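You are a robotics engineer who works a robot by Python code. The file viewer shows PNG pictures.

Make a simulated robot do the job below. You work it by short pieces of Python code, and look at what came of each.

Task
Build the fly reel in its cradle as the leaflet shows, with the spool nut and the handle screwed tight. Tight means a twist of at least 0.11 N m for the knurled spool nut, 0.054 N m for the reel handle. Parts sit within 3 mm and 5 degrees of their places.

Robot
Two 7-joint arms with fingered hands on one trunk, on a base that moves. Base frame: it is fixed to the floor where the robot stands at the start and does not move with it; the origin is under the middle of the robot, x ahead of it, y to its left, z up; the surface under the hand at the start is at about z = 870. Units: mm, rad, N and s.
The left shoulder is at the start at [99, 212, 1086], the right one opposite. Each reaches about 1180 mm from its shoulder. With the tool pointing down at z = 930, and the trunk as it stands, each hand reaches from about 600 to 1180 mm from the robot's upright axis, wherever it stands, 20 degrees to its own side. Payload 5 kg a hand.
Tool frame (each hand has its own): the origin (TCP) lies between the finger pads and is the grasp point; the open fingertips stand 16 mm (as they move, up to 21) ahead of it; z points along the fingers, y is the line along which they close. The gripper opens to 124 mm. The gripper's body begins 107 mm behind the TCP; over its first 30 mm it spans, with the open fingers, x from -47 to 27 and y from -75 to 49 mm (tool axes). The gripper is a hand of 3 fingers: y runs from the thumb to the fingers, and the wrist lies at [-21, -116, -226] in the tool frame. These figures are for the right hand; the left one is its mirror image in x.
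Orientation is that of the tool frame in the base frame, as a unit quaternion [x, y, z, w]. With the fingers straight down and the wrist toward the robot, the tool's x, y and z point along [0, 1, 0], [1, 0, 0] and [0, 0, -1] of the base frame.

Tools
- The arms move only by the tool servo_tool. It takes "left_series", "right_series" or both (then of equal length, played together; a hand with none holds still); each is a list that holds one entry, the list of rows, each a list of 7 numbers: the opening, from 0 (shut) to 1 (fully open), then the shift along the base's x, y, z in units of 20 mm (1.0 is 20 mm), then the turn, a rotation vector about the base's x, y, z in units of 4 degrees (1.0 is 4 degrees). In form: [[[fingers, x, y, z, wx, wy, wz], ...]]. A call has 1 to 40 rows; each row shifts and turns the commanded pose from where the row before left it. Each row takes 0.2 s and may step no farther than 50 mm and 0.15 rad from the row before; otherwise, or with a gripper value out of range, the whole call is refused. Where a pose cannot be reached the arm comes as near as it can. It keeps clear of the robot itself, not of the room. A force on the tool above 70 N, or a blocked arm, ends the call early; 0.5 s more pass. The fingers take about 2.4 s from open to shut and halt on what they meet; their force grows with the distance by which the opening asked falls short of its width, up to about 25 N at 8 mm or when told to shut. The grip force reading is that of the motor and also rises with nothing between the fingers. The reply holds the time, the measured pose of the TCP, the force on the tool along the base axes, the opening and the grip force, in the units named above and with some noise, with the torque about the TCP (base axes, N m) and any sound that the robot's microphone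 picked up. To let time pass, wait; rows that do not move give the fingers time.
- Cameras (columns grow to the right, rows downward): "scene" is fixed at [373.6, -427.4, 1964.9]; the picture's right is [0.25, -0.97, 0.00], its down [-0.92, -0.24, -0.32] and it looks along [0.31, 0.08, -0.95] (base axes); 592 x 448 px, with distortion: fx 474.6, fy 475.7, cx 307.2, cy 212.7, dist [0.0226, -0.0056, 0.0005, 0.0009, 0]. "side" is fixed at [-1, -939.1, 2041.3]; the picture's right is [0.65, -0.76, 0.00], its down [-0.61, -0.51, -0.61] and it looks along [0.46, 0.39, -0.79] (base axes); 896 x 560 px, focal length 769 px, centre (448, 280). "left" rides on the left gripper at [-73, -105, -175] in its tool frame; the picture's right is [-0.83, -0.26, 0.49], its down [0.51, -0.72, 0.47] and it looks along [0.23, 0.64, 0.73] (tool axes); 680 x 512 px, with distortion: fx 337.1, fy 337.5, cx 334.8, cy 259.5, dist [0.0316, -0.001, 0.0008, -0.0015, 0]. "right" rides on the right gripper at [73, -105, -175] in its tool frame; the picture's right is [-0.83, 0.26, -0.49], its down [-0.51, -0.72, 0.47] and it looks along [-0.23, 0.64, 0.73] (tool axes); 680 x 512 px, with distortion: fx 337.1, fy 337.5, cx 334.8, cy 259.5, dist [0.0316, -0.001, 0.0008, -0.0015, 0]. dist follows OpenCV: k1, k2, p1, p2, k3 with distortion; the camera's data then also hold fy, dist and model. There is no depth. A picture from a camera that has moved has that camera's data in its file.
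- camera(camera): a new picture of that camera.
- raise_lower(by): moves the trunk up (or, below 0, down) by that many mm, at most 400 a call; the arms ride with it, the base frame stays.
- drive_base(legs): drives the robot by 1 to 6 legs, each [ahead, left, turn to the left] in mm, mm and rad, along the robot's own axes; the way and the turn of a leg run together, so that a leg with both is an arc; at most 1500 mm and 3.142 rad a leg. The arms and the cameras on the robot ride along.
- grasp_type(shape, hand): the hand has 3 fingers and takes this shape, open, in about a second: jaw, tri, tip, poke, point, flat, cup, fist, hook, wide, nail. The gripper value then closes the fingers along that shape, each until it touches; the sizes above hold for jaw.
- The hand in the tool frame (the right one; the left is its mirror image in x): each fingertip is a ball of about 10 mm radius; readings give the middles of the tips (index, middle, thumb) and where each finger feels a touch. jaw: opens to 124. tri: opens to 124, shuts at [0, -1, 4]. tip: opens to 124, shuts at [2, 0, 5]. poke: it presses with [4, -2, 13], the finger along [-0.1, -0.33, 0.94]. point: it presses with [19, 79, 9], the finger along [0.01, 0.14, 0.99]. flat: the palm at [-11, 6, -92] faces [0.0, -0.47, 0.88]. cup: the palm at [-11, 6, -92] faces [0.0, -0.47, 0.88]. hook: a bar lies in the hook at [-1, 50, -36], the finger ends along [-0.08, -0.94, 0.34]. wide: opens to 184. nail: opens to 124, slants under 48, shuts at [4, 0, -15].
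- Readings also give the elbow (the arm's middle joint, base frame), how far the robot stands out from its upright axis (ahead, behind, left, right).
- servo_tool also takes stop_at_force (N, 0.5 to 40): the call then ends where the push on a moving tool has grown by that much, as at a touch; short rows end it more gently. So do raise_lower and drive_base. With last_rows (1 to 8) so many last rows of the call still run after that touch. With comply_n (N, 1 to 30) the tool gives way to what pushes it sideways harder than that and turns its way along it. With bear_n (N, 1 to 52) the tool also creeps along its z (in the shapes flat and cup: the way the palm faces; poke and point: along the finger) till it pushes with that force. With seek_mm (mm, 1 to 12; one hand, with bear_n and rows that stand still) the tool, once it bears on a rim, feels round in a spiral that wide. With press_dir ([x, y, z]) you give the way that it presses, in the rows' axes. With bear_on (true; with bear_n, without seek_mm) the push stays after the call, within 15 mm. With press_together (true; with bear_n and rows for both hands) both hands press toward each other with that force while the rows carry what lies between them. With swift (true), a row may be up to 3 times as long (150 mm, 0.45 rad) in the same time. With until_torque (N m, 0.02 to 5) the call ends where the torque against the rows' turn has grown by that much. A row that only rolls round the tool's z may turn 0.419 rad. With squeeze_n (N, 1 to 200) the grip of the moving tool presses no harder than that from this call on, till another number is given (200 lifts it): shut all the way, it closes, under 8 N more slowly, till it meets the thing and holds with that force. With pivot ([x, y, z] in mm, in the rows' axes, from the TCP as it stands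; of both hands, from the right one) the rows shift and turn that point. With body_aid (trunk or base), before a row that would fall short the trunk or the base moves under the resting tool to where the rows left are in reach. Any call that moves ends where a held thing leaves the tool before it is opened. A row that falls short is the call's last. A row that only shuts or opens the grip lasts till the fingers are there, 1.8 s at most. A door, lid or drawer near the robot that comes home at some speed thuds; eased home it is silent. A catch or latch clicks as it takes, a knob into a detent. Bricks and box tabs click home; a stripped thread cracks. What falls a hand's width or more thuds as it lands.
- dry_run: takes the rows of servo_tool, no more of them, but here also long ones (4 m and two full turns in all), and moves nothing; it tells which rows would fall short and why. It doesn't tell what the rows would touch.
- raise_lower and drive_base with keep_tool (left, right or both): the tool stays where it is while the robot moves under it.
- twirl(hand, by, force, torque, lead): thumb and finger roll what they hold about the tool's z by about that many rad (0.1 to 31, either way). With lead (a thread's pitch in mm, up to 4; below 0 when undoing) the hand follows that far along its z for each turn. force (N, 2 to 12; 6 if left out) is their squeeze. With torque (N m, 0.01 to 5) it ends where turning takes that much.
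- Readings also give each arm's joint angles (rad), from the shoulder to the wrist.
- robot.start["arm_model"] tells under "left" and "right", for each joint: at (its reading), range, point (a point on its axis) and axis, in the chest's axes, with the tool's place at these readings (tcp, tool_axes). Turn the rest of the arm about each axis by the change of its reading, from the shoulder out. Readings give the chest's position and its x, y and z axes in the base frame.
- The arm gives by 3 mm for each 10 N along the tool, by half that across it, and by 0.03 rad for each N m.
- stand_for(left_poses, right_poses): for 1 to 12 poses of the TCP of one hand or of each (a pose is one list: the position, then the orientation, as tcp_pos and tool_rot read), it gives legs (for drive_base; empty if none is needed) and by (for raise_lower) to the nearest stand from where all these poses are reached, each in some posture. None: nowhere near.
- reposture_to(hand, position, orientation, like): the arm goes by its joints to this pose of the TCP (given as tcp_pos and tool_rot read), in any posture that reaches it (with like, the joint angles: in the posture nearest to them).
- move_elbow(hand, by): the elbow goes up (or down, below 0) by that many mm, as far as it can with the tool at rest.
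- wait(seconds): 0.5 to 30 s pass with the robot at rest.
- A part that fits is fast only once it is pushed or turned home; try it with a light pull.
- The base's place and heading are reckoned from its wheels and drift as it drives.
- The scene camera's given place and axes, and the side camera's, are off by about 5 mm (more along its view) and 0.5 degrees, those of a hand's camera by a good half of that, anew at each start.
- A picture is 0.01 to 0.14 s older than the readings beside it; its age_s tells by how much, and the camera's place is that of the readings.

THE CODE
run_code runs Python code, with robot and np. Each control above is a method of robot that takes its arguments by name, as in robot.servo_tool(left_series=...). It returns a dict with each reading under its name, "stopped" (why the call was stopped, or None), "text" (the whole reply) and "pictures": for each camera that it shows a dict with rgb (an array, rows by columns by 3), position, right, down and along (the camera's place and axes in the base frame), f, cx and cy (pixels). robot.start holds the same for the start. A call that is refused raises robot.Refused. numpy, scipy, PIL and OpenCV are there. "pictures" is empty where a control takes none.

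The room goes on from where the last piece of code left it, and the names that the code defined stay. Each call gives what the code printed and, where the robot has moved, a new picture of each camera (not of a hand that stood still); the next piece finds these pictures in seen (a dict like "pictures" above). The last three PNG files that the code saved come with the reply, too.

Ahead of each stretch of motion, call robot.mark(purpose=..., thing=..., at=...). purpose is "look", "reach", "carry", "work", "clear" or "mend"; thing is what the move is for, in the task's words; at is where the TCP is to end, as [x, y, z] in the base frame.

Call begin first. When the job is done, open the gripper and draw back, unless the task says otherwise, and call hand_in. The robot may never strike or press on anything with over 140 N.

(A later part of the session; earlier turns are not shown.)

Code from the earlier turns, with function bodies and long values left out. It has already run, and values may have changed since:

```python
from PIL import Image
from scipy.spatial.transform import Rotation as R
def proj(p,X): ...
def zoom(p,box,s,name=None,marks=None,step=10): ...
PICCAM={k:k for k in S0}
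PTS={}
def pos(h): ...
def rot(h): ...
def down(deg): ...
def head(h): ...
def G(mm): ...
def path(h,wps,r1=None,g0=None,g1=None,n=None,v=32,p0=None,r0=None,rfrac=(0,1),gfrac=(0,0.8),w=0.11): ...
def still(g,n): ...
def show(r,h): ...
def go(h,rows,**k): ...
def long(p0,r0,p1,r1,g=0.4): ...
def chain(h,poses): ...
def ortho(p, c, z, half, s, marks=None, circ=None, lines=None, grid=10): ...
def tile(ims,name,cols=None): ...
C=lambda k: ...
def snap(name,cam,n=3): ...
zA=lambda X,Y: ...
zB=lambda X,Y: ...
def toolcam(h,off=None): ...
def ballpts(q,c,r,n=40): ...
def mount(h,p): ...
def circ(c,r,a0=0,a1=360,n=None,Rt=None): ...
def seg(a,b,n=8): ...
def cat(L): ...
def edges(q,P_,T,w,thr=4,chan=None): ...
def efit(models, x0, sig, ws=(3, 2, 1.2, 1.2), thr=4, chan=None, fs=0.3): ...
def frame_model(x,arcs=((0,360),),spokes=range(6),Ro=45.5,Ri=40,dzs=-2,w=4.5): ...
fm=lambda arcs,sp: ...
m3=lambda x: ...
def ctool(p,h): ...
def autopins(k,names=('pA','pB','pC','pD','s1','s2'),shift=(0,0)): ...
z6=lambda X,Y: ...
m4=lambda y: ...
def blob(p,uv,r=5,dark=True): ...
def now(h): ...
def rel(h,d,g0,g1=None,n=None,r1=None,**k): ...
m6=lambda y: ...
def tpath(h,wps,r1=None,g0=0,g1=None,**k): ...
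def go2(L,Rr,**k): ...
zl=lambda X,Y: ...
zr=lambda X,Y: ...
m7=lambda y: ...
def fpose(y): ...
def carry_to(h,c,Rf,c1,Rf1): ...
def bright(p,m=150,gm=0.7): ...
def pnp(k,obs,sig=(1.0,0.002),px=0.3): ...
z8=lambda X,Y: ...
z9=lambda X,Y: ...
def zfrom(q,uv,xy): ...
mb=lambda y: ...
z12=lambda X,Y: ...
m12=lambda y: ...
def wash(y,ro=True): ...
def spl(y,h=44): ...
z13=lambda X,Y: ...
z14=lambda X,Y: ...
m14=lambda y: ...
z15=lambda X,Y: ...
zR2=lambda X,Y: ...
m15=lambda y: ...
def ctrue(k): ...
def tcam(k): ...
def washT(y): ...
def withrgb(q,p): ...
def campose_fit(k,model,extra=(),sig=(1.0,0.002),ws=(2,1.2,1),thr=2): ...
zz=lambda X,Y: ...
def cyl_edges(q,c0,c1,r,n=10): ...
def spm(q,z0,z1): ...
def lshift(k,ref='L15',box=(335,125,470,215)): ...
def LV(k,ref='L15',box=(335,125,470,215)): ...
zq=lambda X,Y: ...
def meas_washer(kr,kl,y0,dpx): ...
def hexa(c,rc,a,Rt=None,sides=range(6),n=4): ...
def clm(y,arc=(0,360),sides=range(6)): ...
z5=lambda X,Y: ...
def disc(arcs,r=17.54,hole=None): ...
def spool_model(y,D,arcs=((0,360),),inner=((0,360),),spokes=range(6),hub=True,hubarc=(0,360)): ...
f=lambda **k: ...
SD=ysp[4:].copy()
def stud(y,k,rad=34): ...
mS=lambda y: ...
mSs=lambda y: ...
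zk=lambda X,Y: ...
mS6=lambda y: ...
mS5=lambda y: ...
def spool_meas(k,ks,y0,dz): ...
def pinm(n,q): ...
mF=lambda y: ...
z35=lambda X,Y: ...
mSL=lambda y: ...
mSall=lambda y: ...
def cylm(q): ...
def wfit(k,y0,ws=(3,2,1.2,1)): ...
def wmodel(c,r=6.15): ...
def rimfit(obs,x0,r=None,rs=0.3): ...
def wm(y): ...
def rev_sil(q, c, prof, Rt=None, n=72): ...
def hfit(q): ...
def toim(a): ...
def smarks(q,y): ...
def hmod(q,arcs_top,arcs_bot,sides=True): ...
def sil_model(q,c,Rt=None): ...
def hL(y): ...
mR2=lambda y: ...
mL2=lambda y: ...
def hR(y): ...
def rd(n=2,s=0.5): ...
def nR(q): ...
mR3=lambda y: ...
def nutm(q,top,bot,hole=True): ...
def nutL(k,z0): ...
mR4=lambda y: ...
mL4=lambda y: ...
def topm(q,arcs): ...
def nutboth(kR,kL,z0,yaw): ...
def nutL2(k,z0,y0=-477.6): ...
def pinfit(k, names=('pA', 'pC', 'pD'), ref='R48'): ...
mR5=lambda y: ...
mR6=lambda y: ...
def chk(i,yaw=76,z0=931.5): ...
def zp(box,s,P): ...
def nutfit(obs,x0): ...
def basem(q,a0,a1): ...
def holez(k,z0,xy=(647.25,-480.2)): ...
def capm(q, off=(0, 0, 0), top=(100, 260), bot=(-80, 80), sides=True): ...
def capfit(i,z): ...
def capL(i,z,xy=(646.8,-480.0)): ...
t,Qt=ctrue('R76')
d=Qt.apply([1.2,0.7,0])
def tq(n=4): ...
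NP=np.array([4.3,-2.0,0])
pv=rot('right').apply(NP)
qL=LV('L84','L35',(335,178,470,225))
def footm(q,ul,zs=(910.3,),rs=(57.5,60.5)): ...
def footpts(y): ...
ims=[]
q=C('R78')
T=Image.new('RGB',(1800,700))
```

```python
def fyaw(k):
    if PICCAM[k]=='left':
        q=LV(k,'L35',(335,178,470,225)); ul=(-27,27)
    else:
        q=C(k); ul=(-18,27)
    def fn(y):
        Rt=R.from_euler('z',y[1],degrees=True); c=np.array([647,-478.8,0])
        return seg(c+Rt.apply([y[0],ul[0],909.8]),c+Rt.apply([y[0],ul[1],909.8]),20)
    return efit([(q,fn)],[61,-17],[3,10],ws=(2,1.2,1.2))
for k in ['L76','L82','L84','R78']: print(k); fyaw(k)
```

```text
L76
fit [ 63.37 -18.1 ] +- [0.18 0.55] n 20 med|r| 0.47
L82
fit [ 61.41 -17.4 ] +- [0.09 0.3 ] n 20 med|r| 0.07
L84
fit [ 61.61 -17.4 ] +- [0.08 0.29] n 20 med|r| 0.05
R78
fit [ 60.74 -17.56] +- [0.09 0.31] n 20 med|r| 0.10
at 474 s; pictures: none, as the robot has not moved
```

```python
robot.mark(purpose='mend',thing='spool (turned along while tightening)',at=[648.5,-481.0,927.5])
pv=rot('right').apply([4.6,-1.5,0]); pv[2]=0
angs=[2,5,8,10,10,10,9,7,5,3.5,2.5,1.5,1]
print(sum(angs))
r=go('right',[[G(38),0,0,0,0,0,0]]+[[G(38),0,0,0,0,0,a/4] for a in angs],pivot=[float(v) for v in pv])
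def look(i,yaw=71):
    kR,kL='R%d'%i,'L%d'%(i+6)
    snap(kR,'right',3); snap(kL,'left',4)
    qL=LV(kL,'L35',(335,178,470,225))
    m=lambda y:spool_model(list(y[:6]),SD,arcs=[(-20,-250)],spokes=[0,1,2,5],hub=False)
    ys=efit([(qL,m)],[647,-478,921.7,yaw,0,0],[2,2,0.1,6,0.2,0.2],ws=(3,2,1.2,1.2)); fyaw(kL)
    zoom(bright(qL,220,0.8),(310,70,450,210),8,'a.png',marks=list(proj(qL,m(ys)[0])))
    return ys
ys=look(79)
```

```text
74.5
stopped: None | t 478.6
right [ 651.7 -481.3  928.7] head 34.97 tilt [0.37 0.71] F [-1.0, -0.4, 0.1] M [0.01, -0.03, 0.02] gap 38.6 gf 0.1 tips [[3.9, 29.0, -14.7], [-13.4, -4.0, -56.9], [3.0, -30.1, -16.9]]
  > right joints allow a turn about the tool's z of: [1.571, -2.793]
fit [ 647.44 -477.92  921.7    75.17   -1.16    0.42] +- [0.15 0.19 0.1  0.59 0.22 0.32] n 81 med|r| 0.53
fit [ 61.56 -17.12] +- [0.08 0.29] n 20 med|r| 0.08
at 479 s; pictures: scene, right, side, a.png
```

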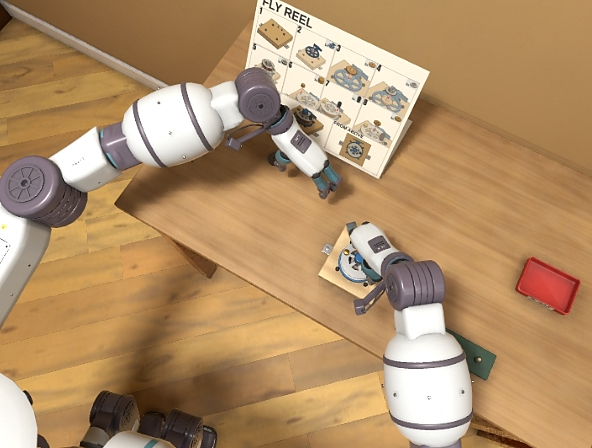

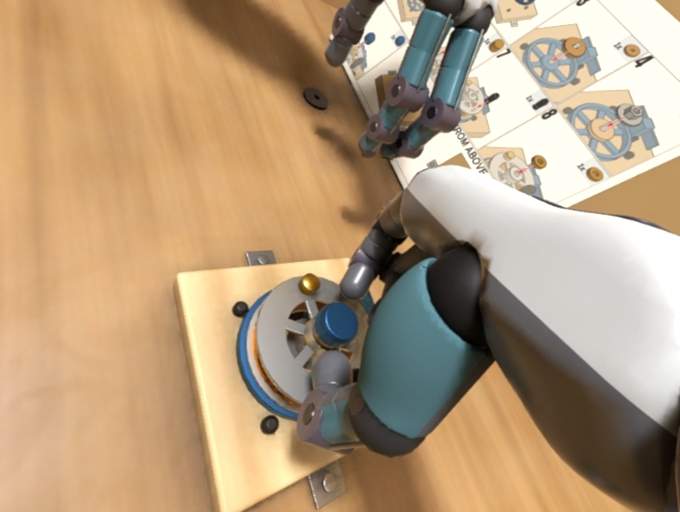

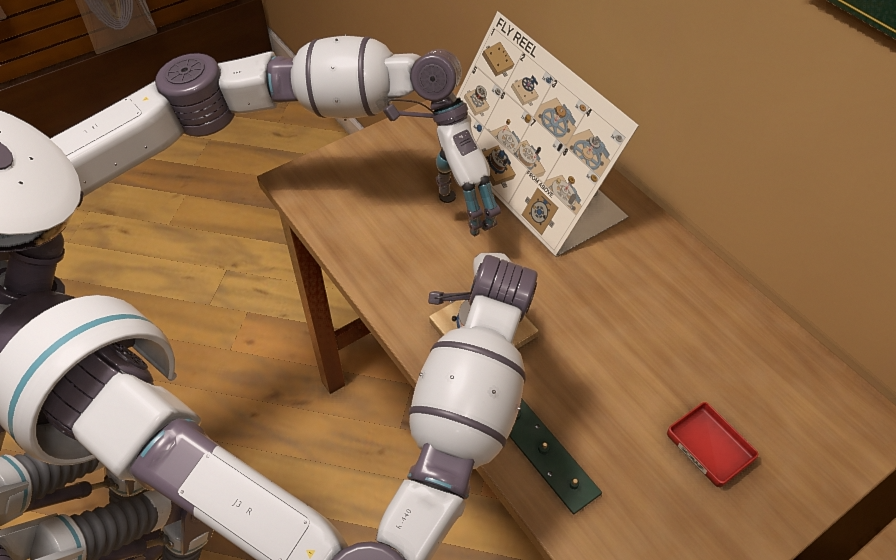

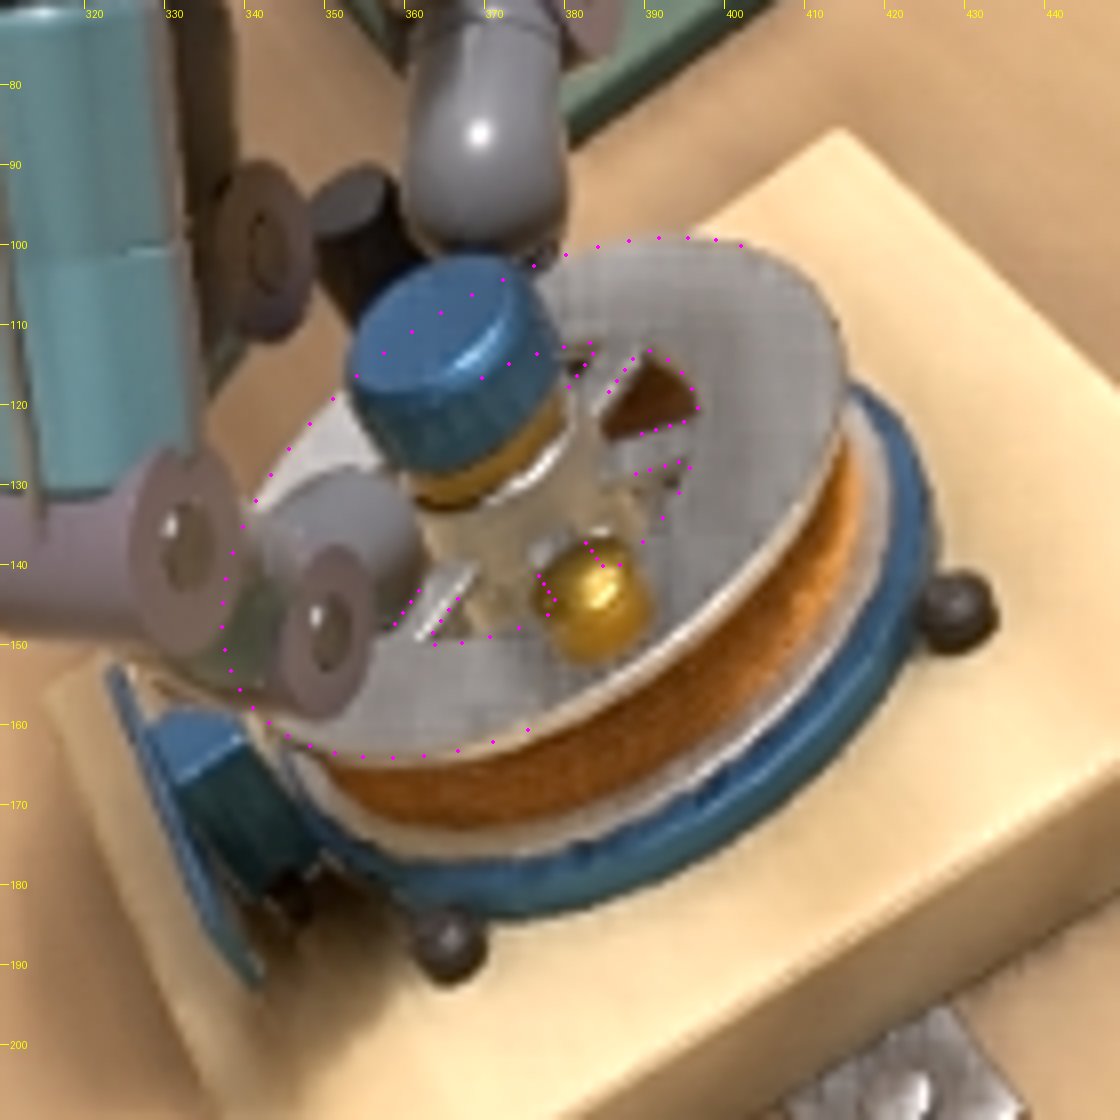

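```python
q=C('R79')
m=lambda y:spool_model(list(y[:6]),SD,arcs=[(0,130)],spokes=[0,1,2],hub=False)
y1=efit([(q,m)],[647,-478,921.7,74,0,0],[2,2,0.2,6,0.2,0.2],ws=(4,3,2,1.2))
zoom(bright(q,220,0.8),(225,260,385,430),6,'a.png',marks=list(proj(q,m(y1)[0])))
def wfit(k,x0):
    qL=LV(k,'L35',(335,178,470,225))
    def fn(y):
        c=np.array([y[0],y[1],921.7]); a=sil_model(qL,c)
        L=[circ(c,6.7,a-80,a+80,n=12)]
        for s in(-1,1):
            d=np.array([np.cos(np.radians(a+s*88)),np.sin(np.radians(a+s*88)),0])*6.7; L.append(seg(c+d+[0,0,0.5],c+d+[0,0,5],4))
        return cat(L)
    return efit([(qL,fn)],x0,[2,2],ws=(3,2,1.2))
for k,c in [('L76',(647.3,-479.8)),('L84',(647.1,-478.0)),('L85',(647.2,-477.8))]:
    w=wfit(k,[656,-446]); print(k,np.degrees(np.arctan2(w[1]-c[1],w[0]-c[0])),np.hypot(w[1]-c[1],w[0]-c[0]))
```

```text
fit [ 647.23 -477.63  921.55   75.21    0.01    0.08] +- [0.2  0.09 0.33 0.27 0.19 0.23] n 57 med|r| 0.27
fit [ 656.05 -445.97] +- [0.21 0.22] n 20 med|r| 0.56
L76 75.50502114359237 34.94350435504586
fit [ 660.47 -445.1 ] +- [0.19 0.26] n 20 med|r| 0.32
L84 67.880796080697 35.50921741360315
fit [ 655.92 -443.96] +- [0.19 0.3 ] n 19 med|r| 0.31
L85 75.55501036098299 34.946232873342574
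at 479 s; pictures: a.png
```

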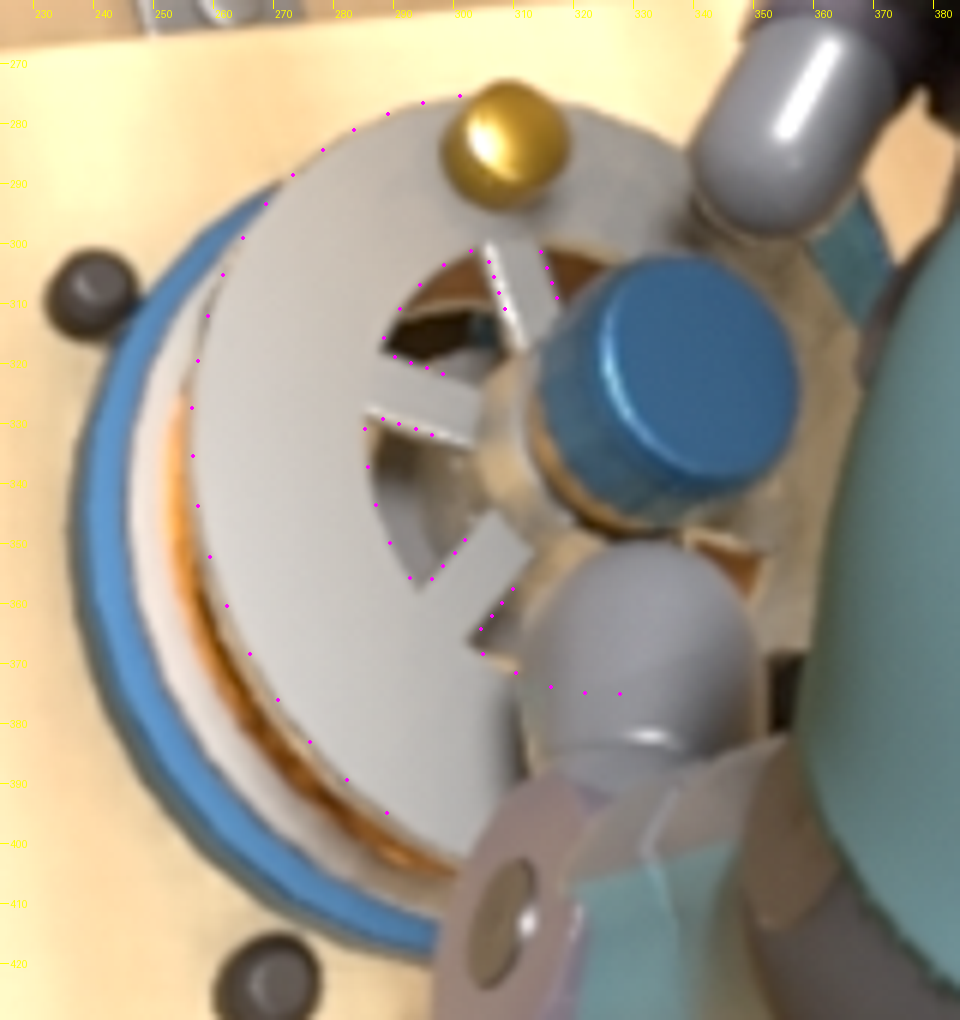

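```python
robot.mark(purpose='clear',thing='fly reel',at=[630.0,-600.0,1080.0])
t0,Q0=pos('right'),rot('right')
pv=Q0.apply([4.6,-1.5,0])
rows=[[G(38),0,0,3/20,0,0,-2/4],[G(38),0,0,9/20,0,0,-1.5/4],[G(38),0,0,16/20,0,0,-0.5/4]]
t1=t0+[0,0,28]; Q1=R.from_euler('z',-4,degrees=True)*Q0
rest=path('right',[t1+[0,0,30],t1+[-8,-35,90],[630,-600,1080]],down(0),G(38),1.0,p0=t1,r0=Q1,rfrac=(0.15,1),gfrac=(0.15,0.9),n=10)
r=go('right',rows+rest,squeeze_n=200)
snap('L86','left',5); snap('S15','side',4); snap('C15','scene',4); snap('R80','right',4)
qL=LV('L86','L35',(335,178,470,225))
ys=efit([(qL,mSL)],[647,-478,921.7,75,0,0],[2,2,1,6,1,1],ws=(3,2,1.2,1.2)); fyaw('L86')
yc=efit([capm(qL,top=(110,250))],[646.8,-478.4,936,12.6,10.6,11.1,0,0],[1,0.05,3,0.02,0.02,0.02,2,2],ws=(2.5,2,1.2,1.2))
zoom(bright(qL,220,0.8),(305,70,455,215),8,'a.png')
u=proj(C('C15'),[647,-479,910])[0]; a=zoom(bright(C('C15'),240,0.9),(u[0]-55,u[1]-55,u[0]+55,u[1]+55),7)
u=proj(C('S15'),[647,-479,910])[0]; b=zoom(bright(C('S15'),240,0.9),(u[0]-64,u[1]-64,u[0]+64,u[1]+64),6)
T=Image.new('RGB',(1540,770)); T.paste(a,(0,0)); T.paste(b,(770,0)); T.save('b.png')
```

```text
stopped: None | t 481.7
right [ 629.4 -601.2 1079.2] head -0.32 tilt [-0.16 -0.16] F [-0.6, 0.1, -0.3] M [0.0, -0.01, 0.03] gap 109.9 gf 0.1 tips [[0.0, 67.0, 3.8], [-13.4, -4.0, -56.9], [-0.2, -67.5, 2.6]]
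  > right joints allow a turn about the tool's z of: [0.873, -1.571]
fit [ 647.89 -475.95  923.13   74.54   -0.46    0.09] +- [0.35 1.07 0.75 0.44 0.25 0.24] n 121 med|r| 0.26
fit [ 61.46 -17.54] +- [0.08 0.28] n 20 med|r| 0.06
fit [ 646.77 -478.4   936.75   12.61   10.6    11.1    -4.05    0.73] +- [0.18 0.05 0.12 0.02 0.02 0.02 1.22 1.41] n 32 med|r| 0.15
at 482 s; pictures: scene, right, side, a.png, b.png
```

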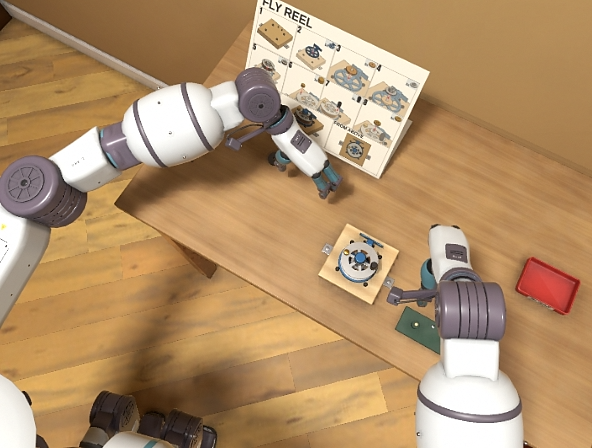

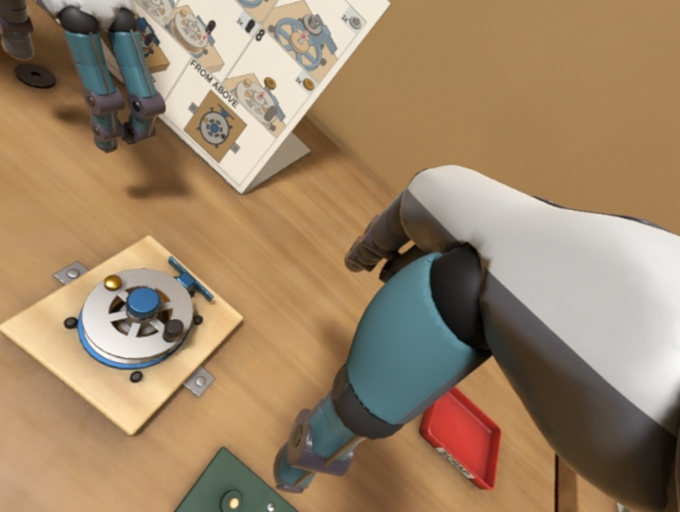

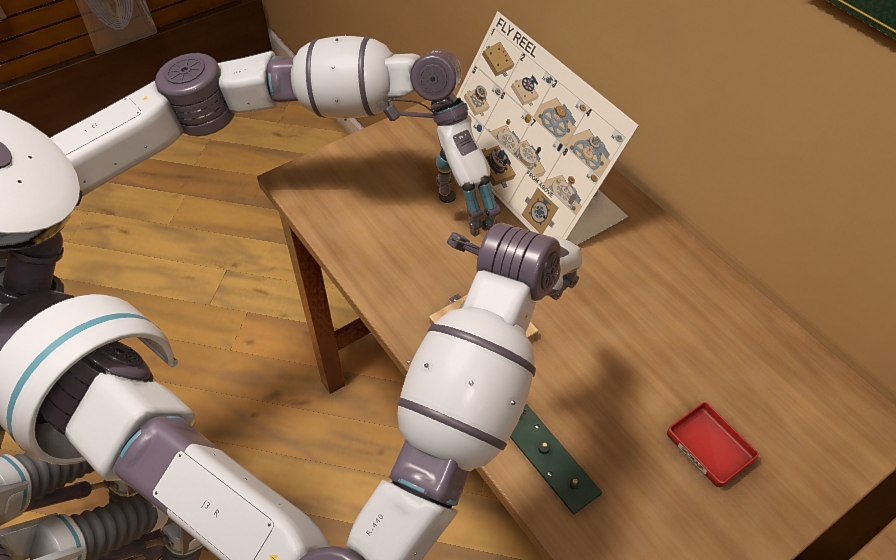

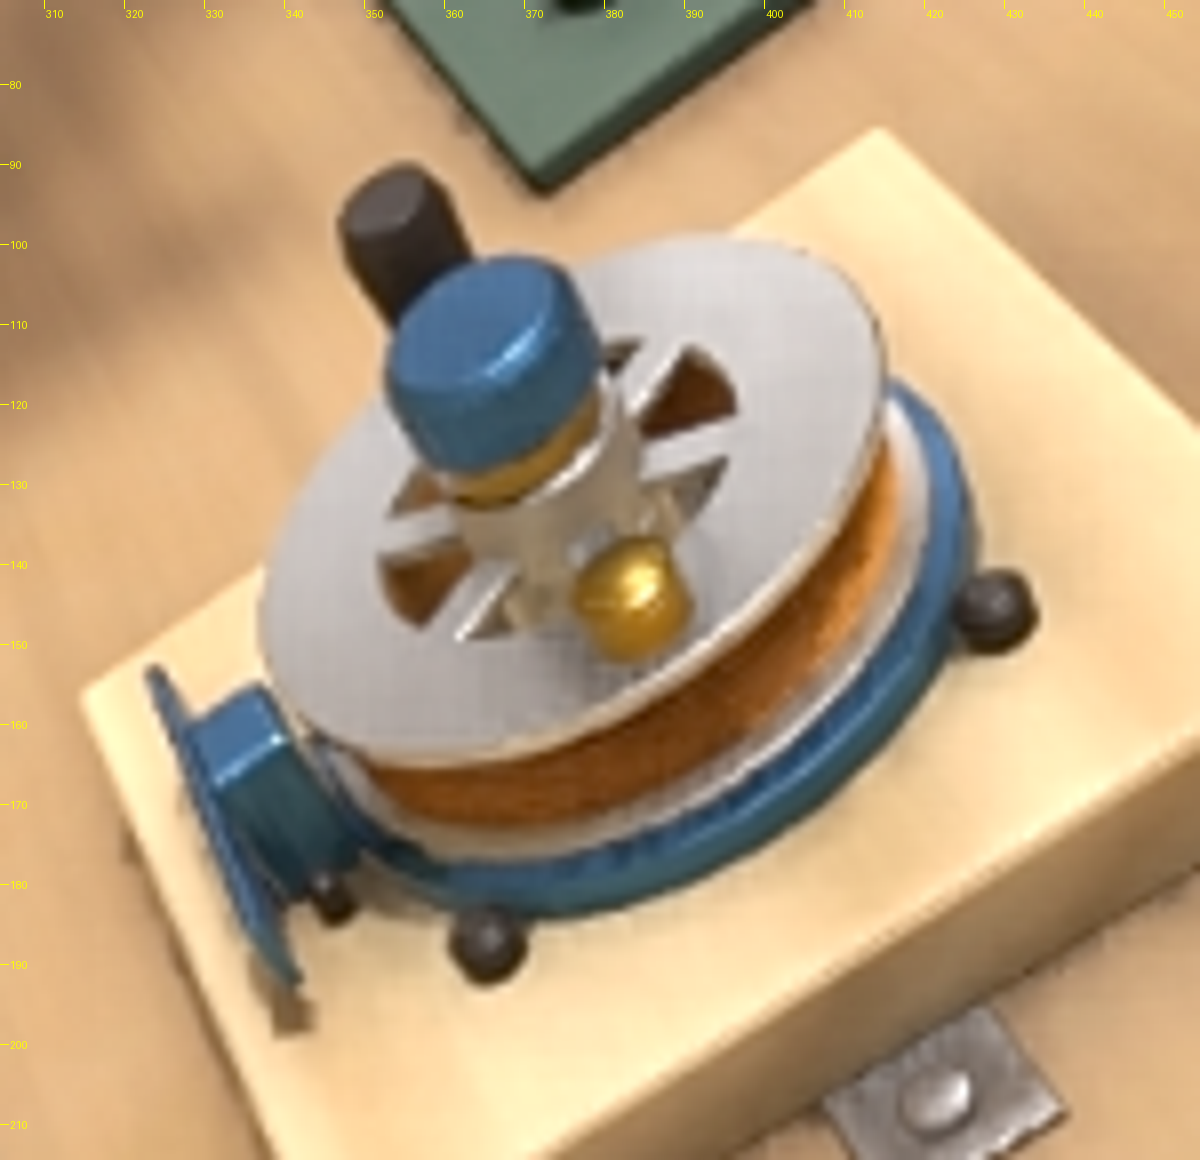

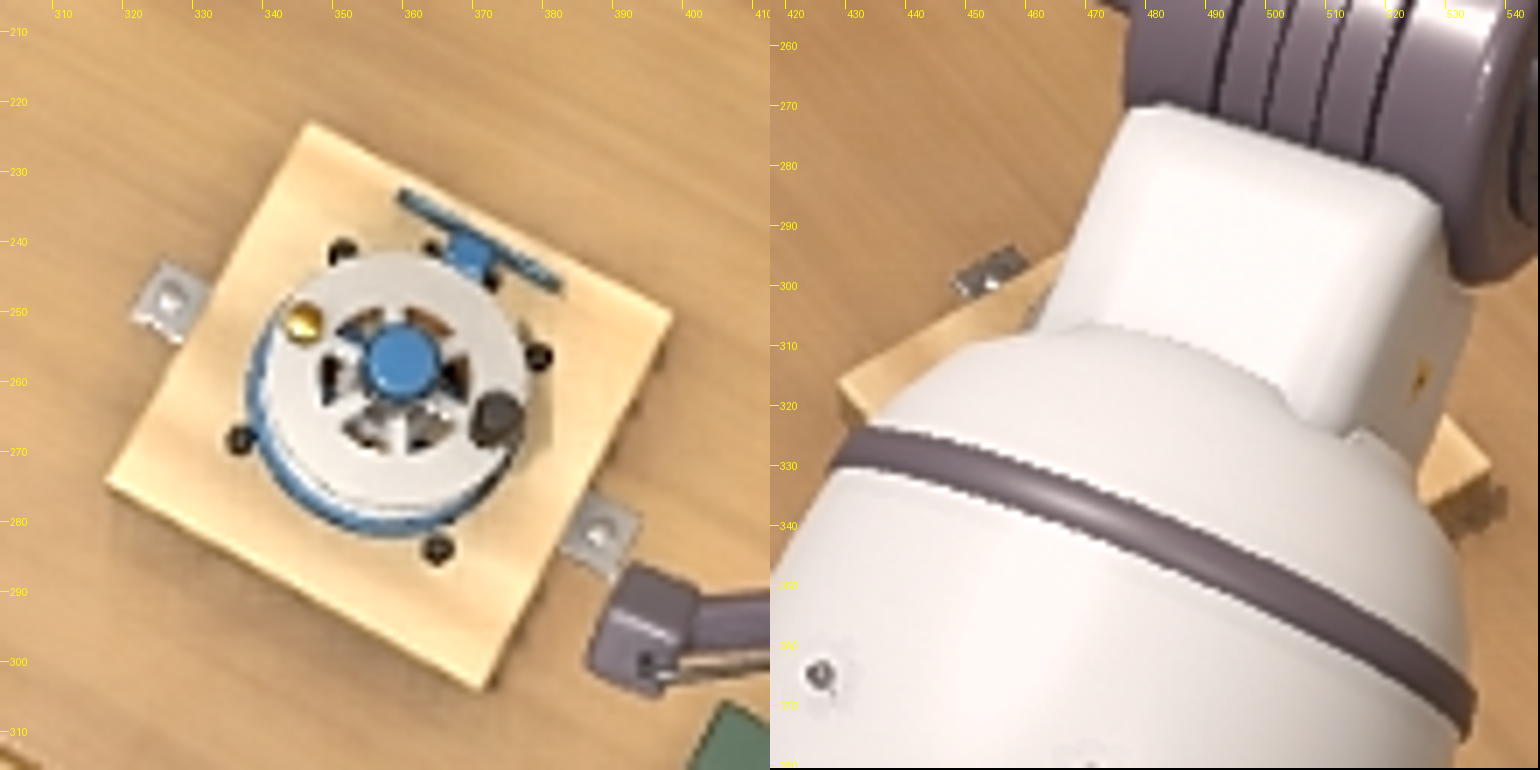

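```python
q=C('R80')
zoom(bright(q,240,0.9),(55,225,245,400),6,'a.png',marks=[proj(q,PTS[n]) for n in ['pB','pC','pD','tabL','tabR']])
qL=LV('L86','L35',(335,178,470,225))
# rigid fit of the right picture on the spool, then nut and handle from both views
m=lambda y:spool_model(list(y[:6]),SD,arcs=[(0,150),(210,360)],spokes=[0,1,2,4,5],hub=False)
yR=efit([(q,m)],[647.2,-477.7,921.7,75,0,0],[3,3,0.1,4,0.5,0.5],ws=(4,3,2,1.2))
off=np.r_[yR[:2]-[647.2,-477.7],0]; print('offset of this view',off)
yn=efit([capm(qL,top=(110,250)),capm(q,off=off,top=(100,260),bot=(-80,80),sides=False)],[646.8,-478.2,936.3,12.6,10.6,11.1,0,0],[2,2,2,0.1,0.1,0.2,3,3],ws=(2.5,2,1.2,1.2))
q0=LV('L76','L35',(335,178,470,225))
T=Image.new('RGB',(1200,600)); T.paste(zoom(bright(q0,220,0.8),(335,80,385,130),12),(0,0)); T.paste(zoom(bright(qL,220,0.8),(335,80,385,130),12),(600,0)); T.save('b.png')
robot.mark(purpose='clear',thing='fly reel',at=[720.0,-200.0,1070.0])
rows=path('left',[pos('left')+[-15,20,55],[720,-200,1070]],None,G(98),1.0,n=8)
r=go('left',rows)
```

```text
fit [ 648.5  -477.67  921.68   74.51    0.14    0.73] +- [0.07 0.07 0.1  0.31 0.41 0.38] n 112 med|r| 0.27
offset of this view [1.3  0.03 0.  ]
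fit [ 647.1  -477.39  937.47   12.75   10.61   11.12   -2.27    0.97] +- [0.14 0.16 0.17 0.09 0.1  0.18 1.34 1.36] n 55 med|r| 0.15
stopped: None | t 484.0
left [ 720.5 -199.3 1070.6] head -105.06 tilt [0.05 0.34] F [0.1, 0.2, 0.0] M [0.02, 0.03, -0.03] gap 116.9 gf 0.0 tips [[-12.3, 70.9, 4.1], [12.0, 72.0, 5.4], [0.0, -72.4, 2.4]]
  > left joints allow a turn about the tool's z of: [1.222, -3.84]
at 484 s; pictures: scene, right, left, side, a.png, b.png
```

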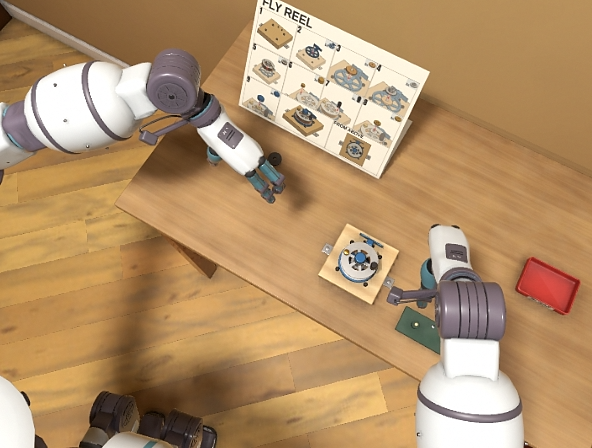

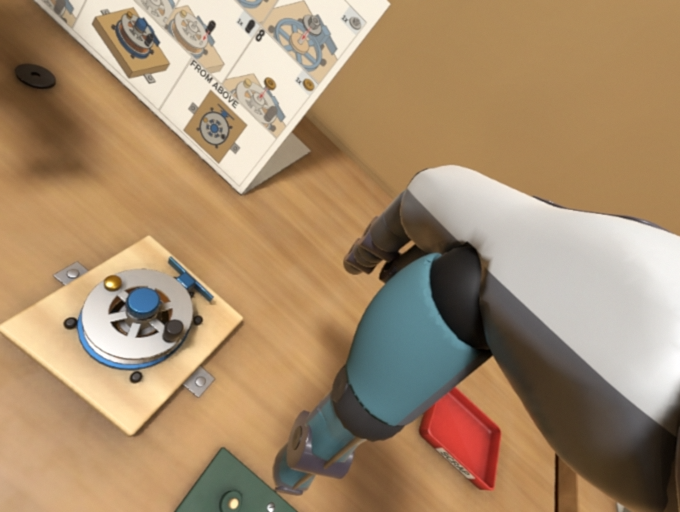

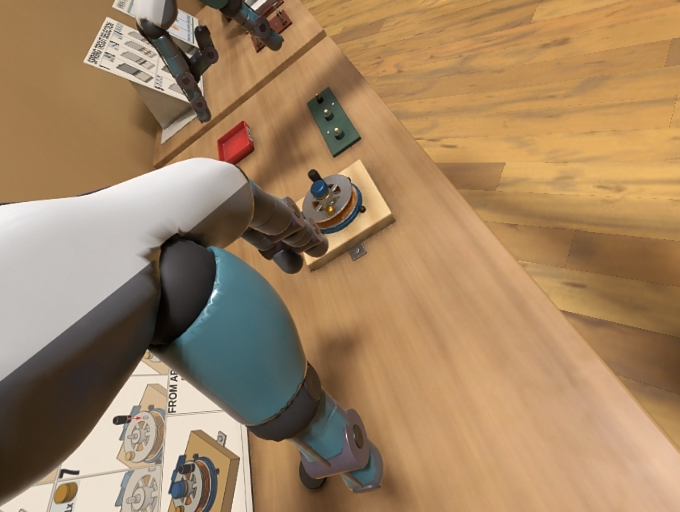

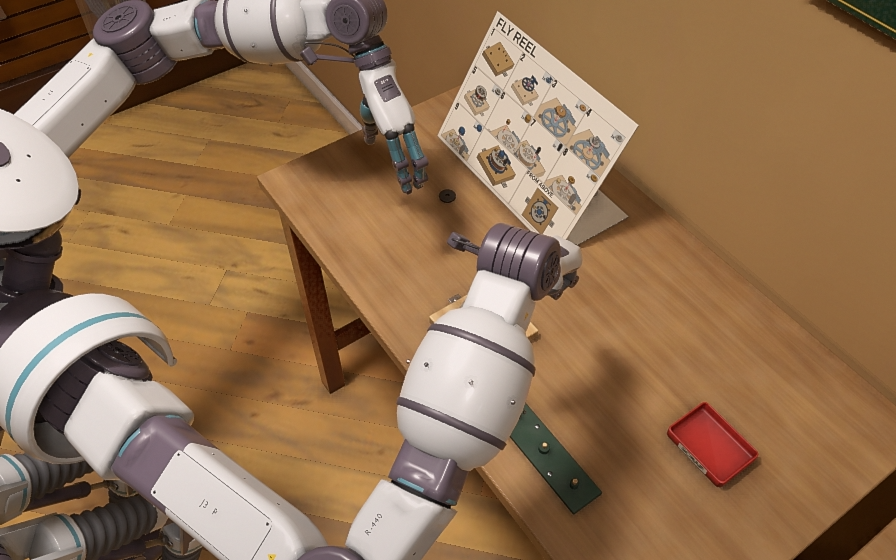

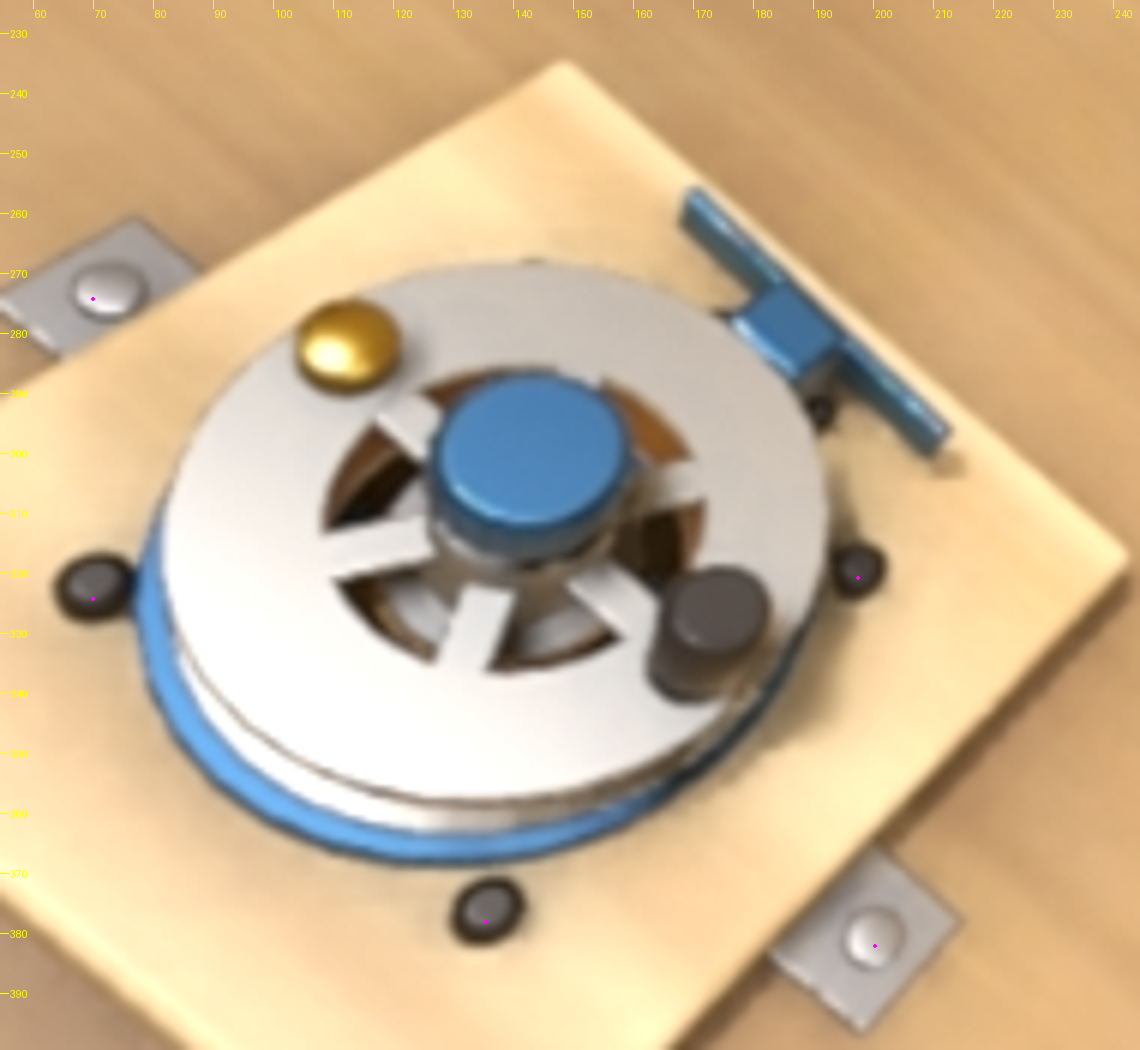

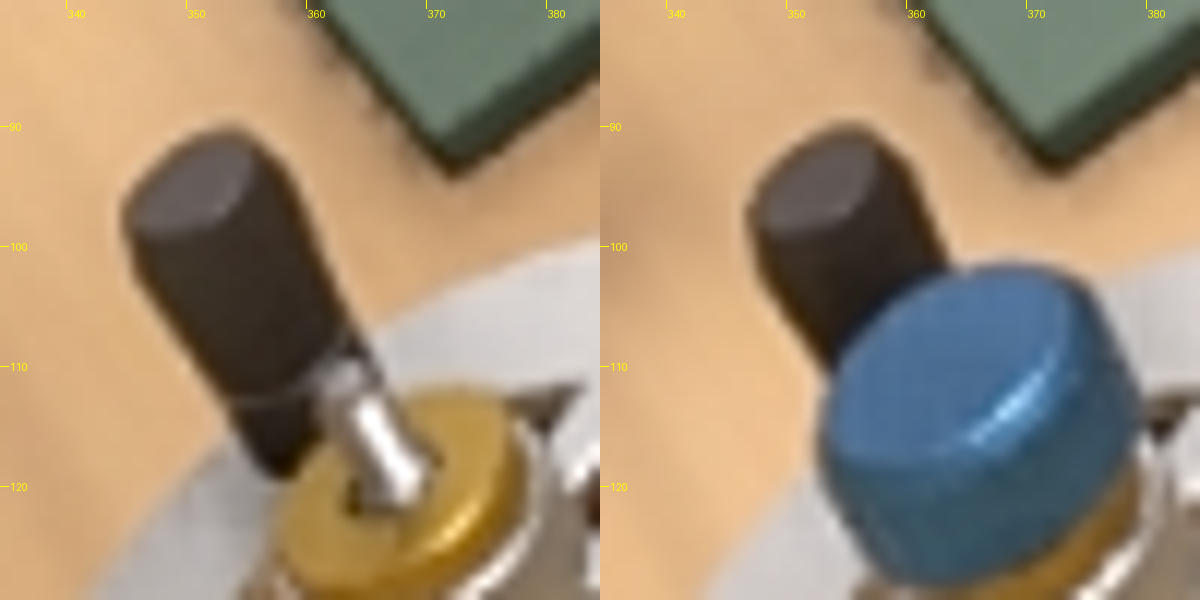

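Request:
hand_in()

```text
Handed in.
```

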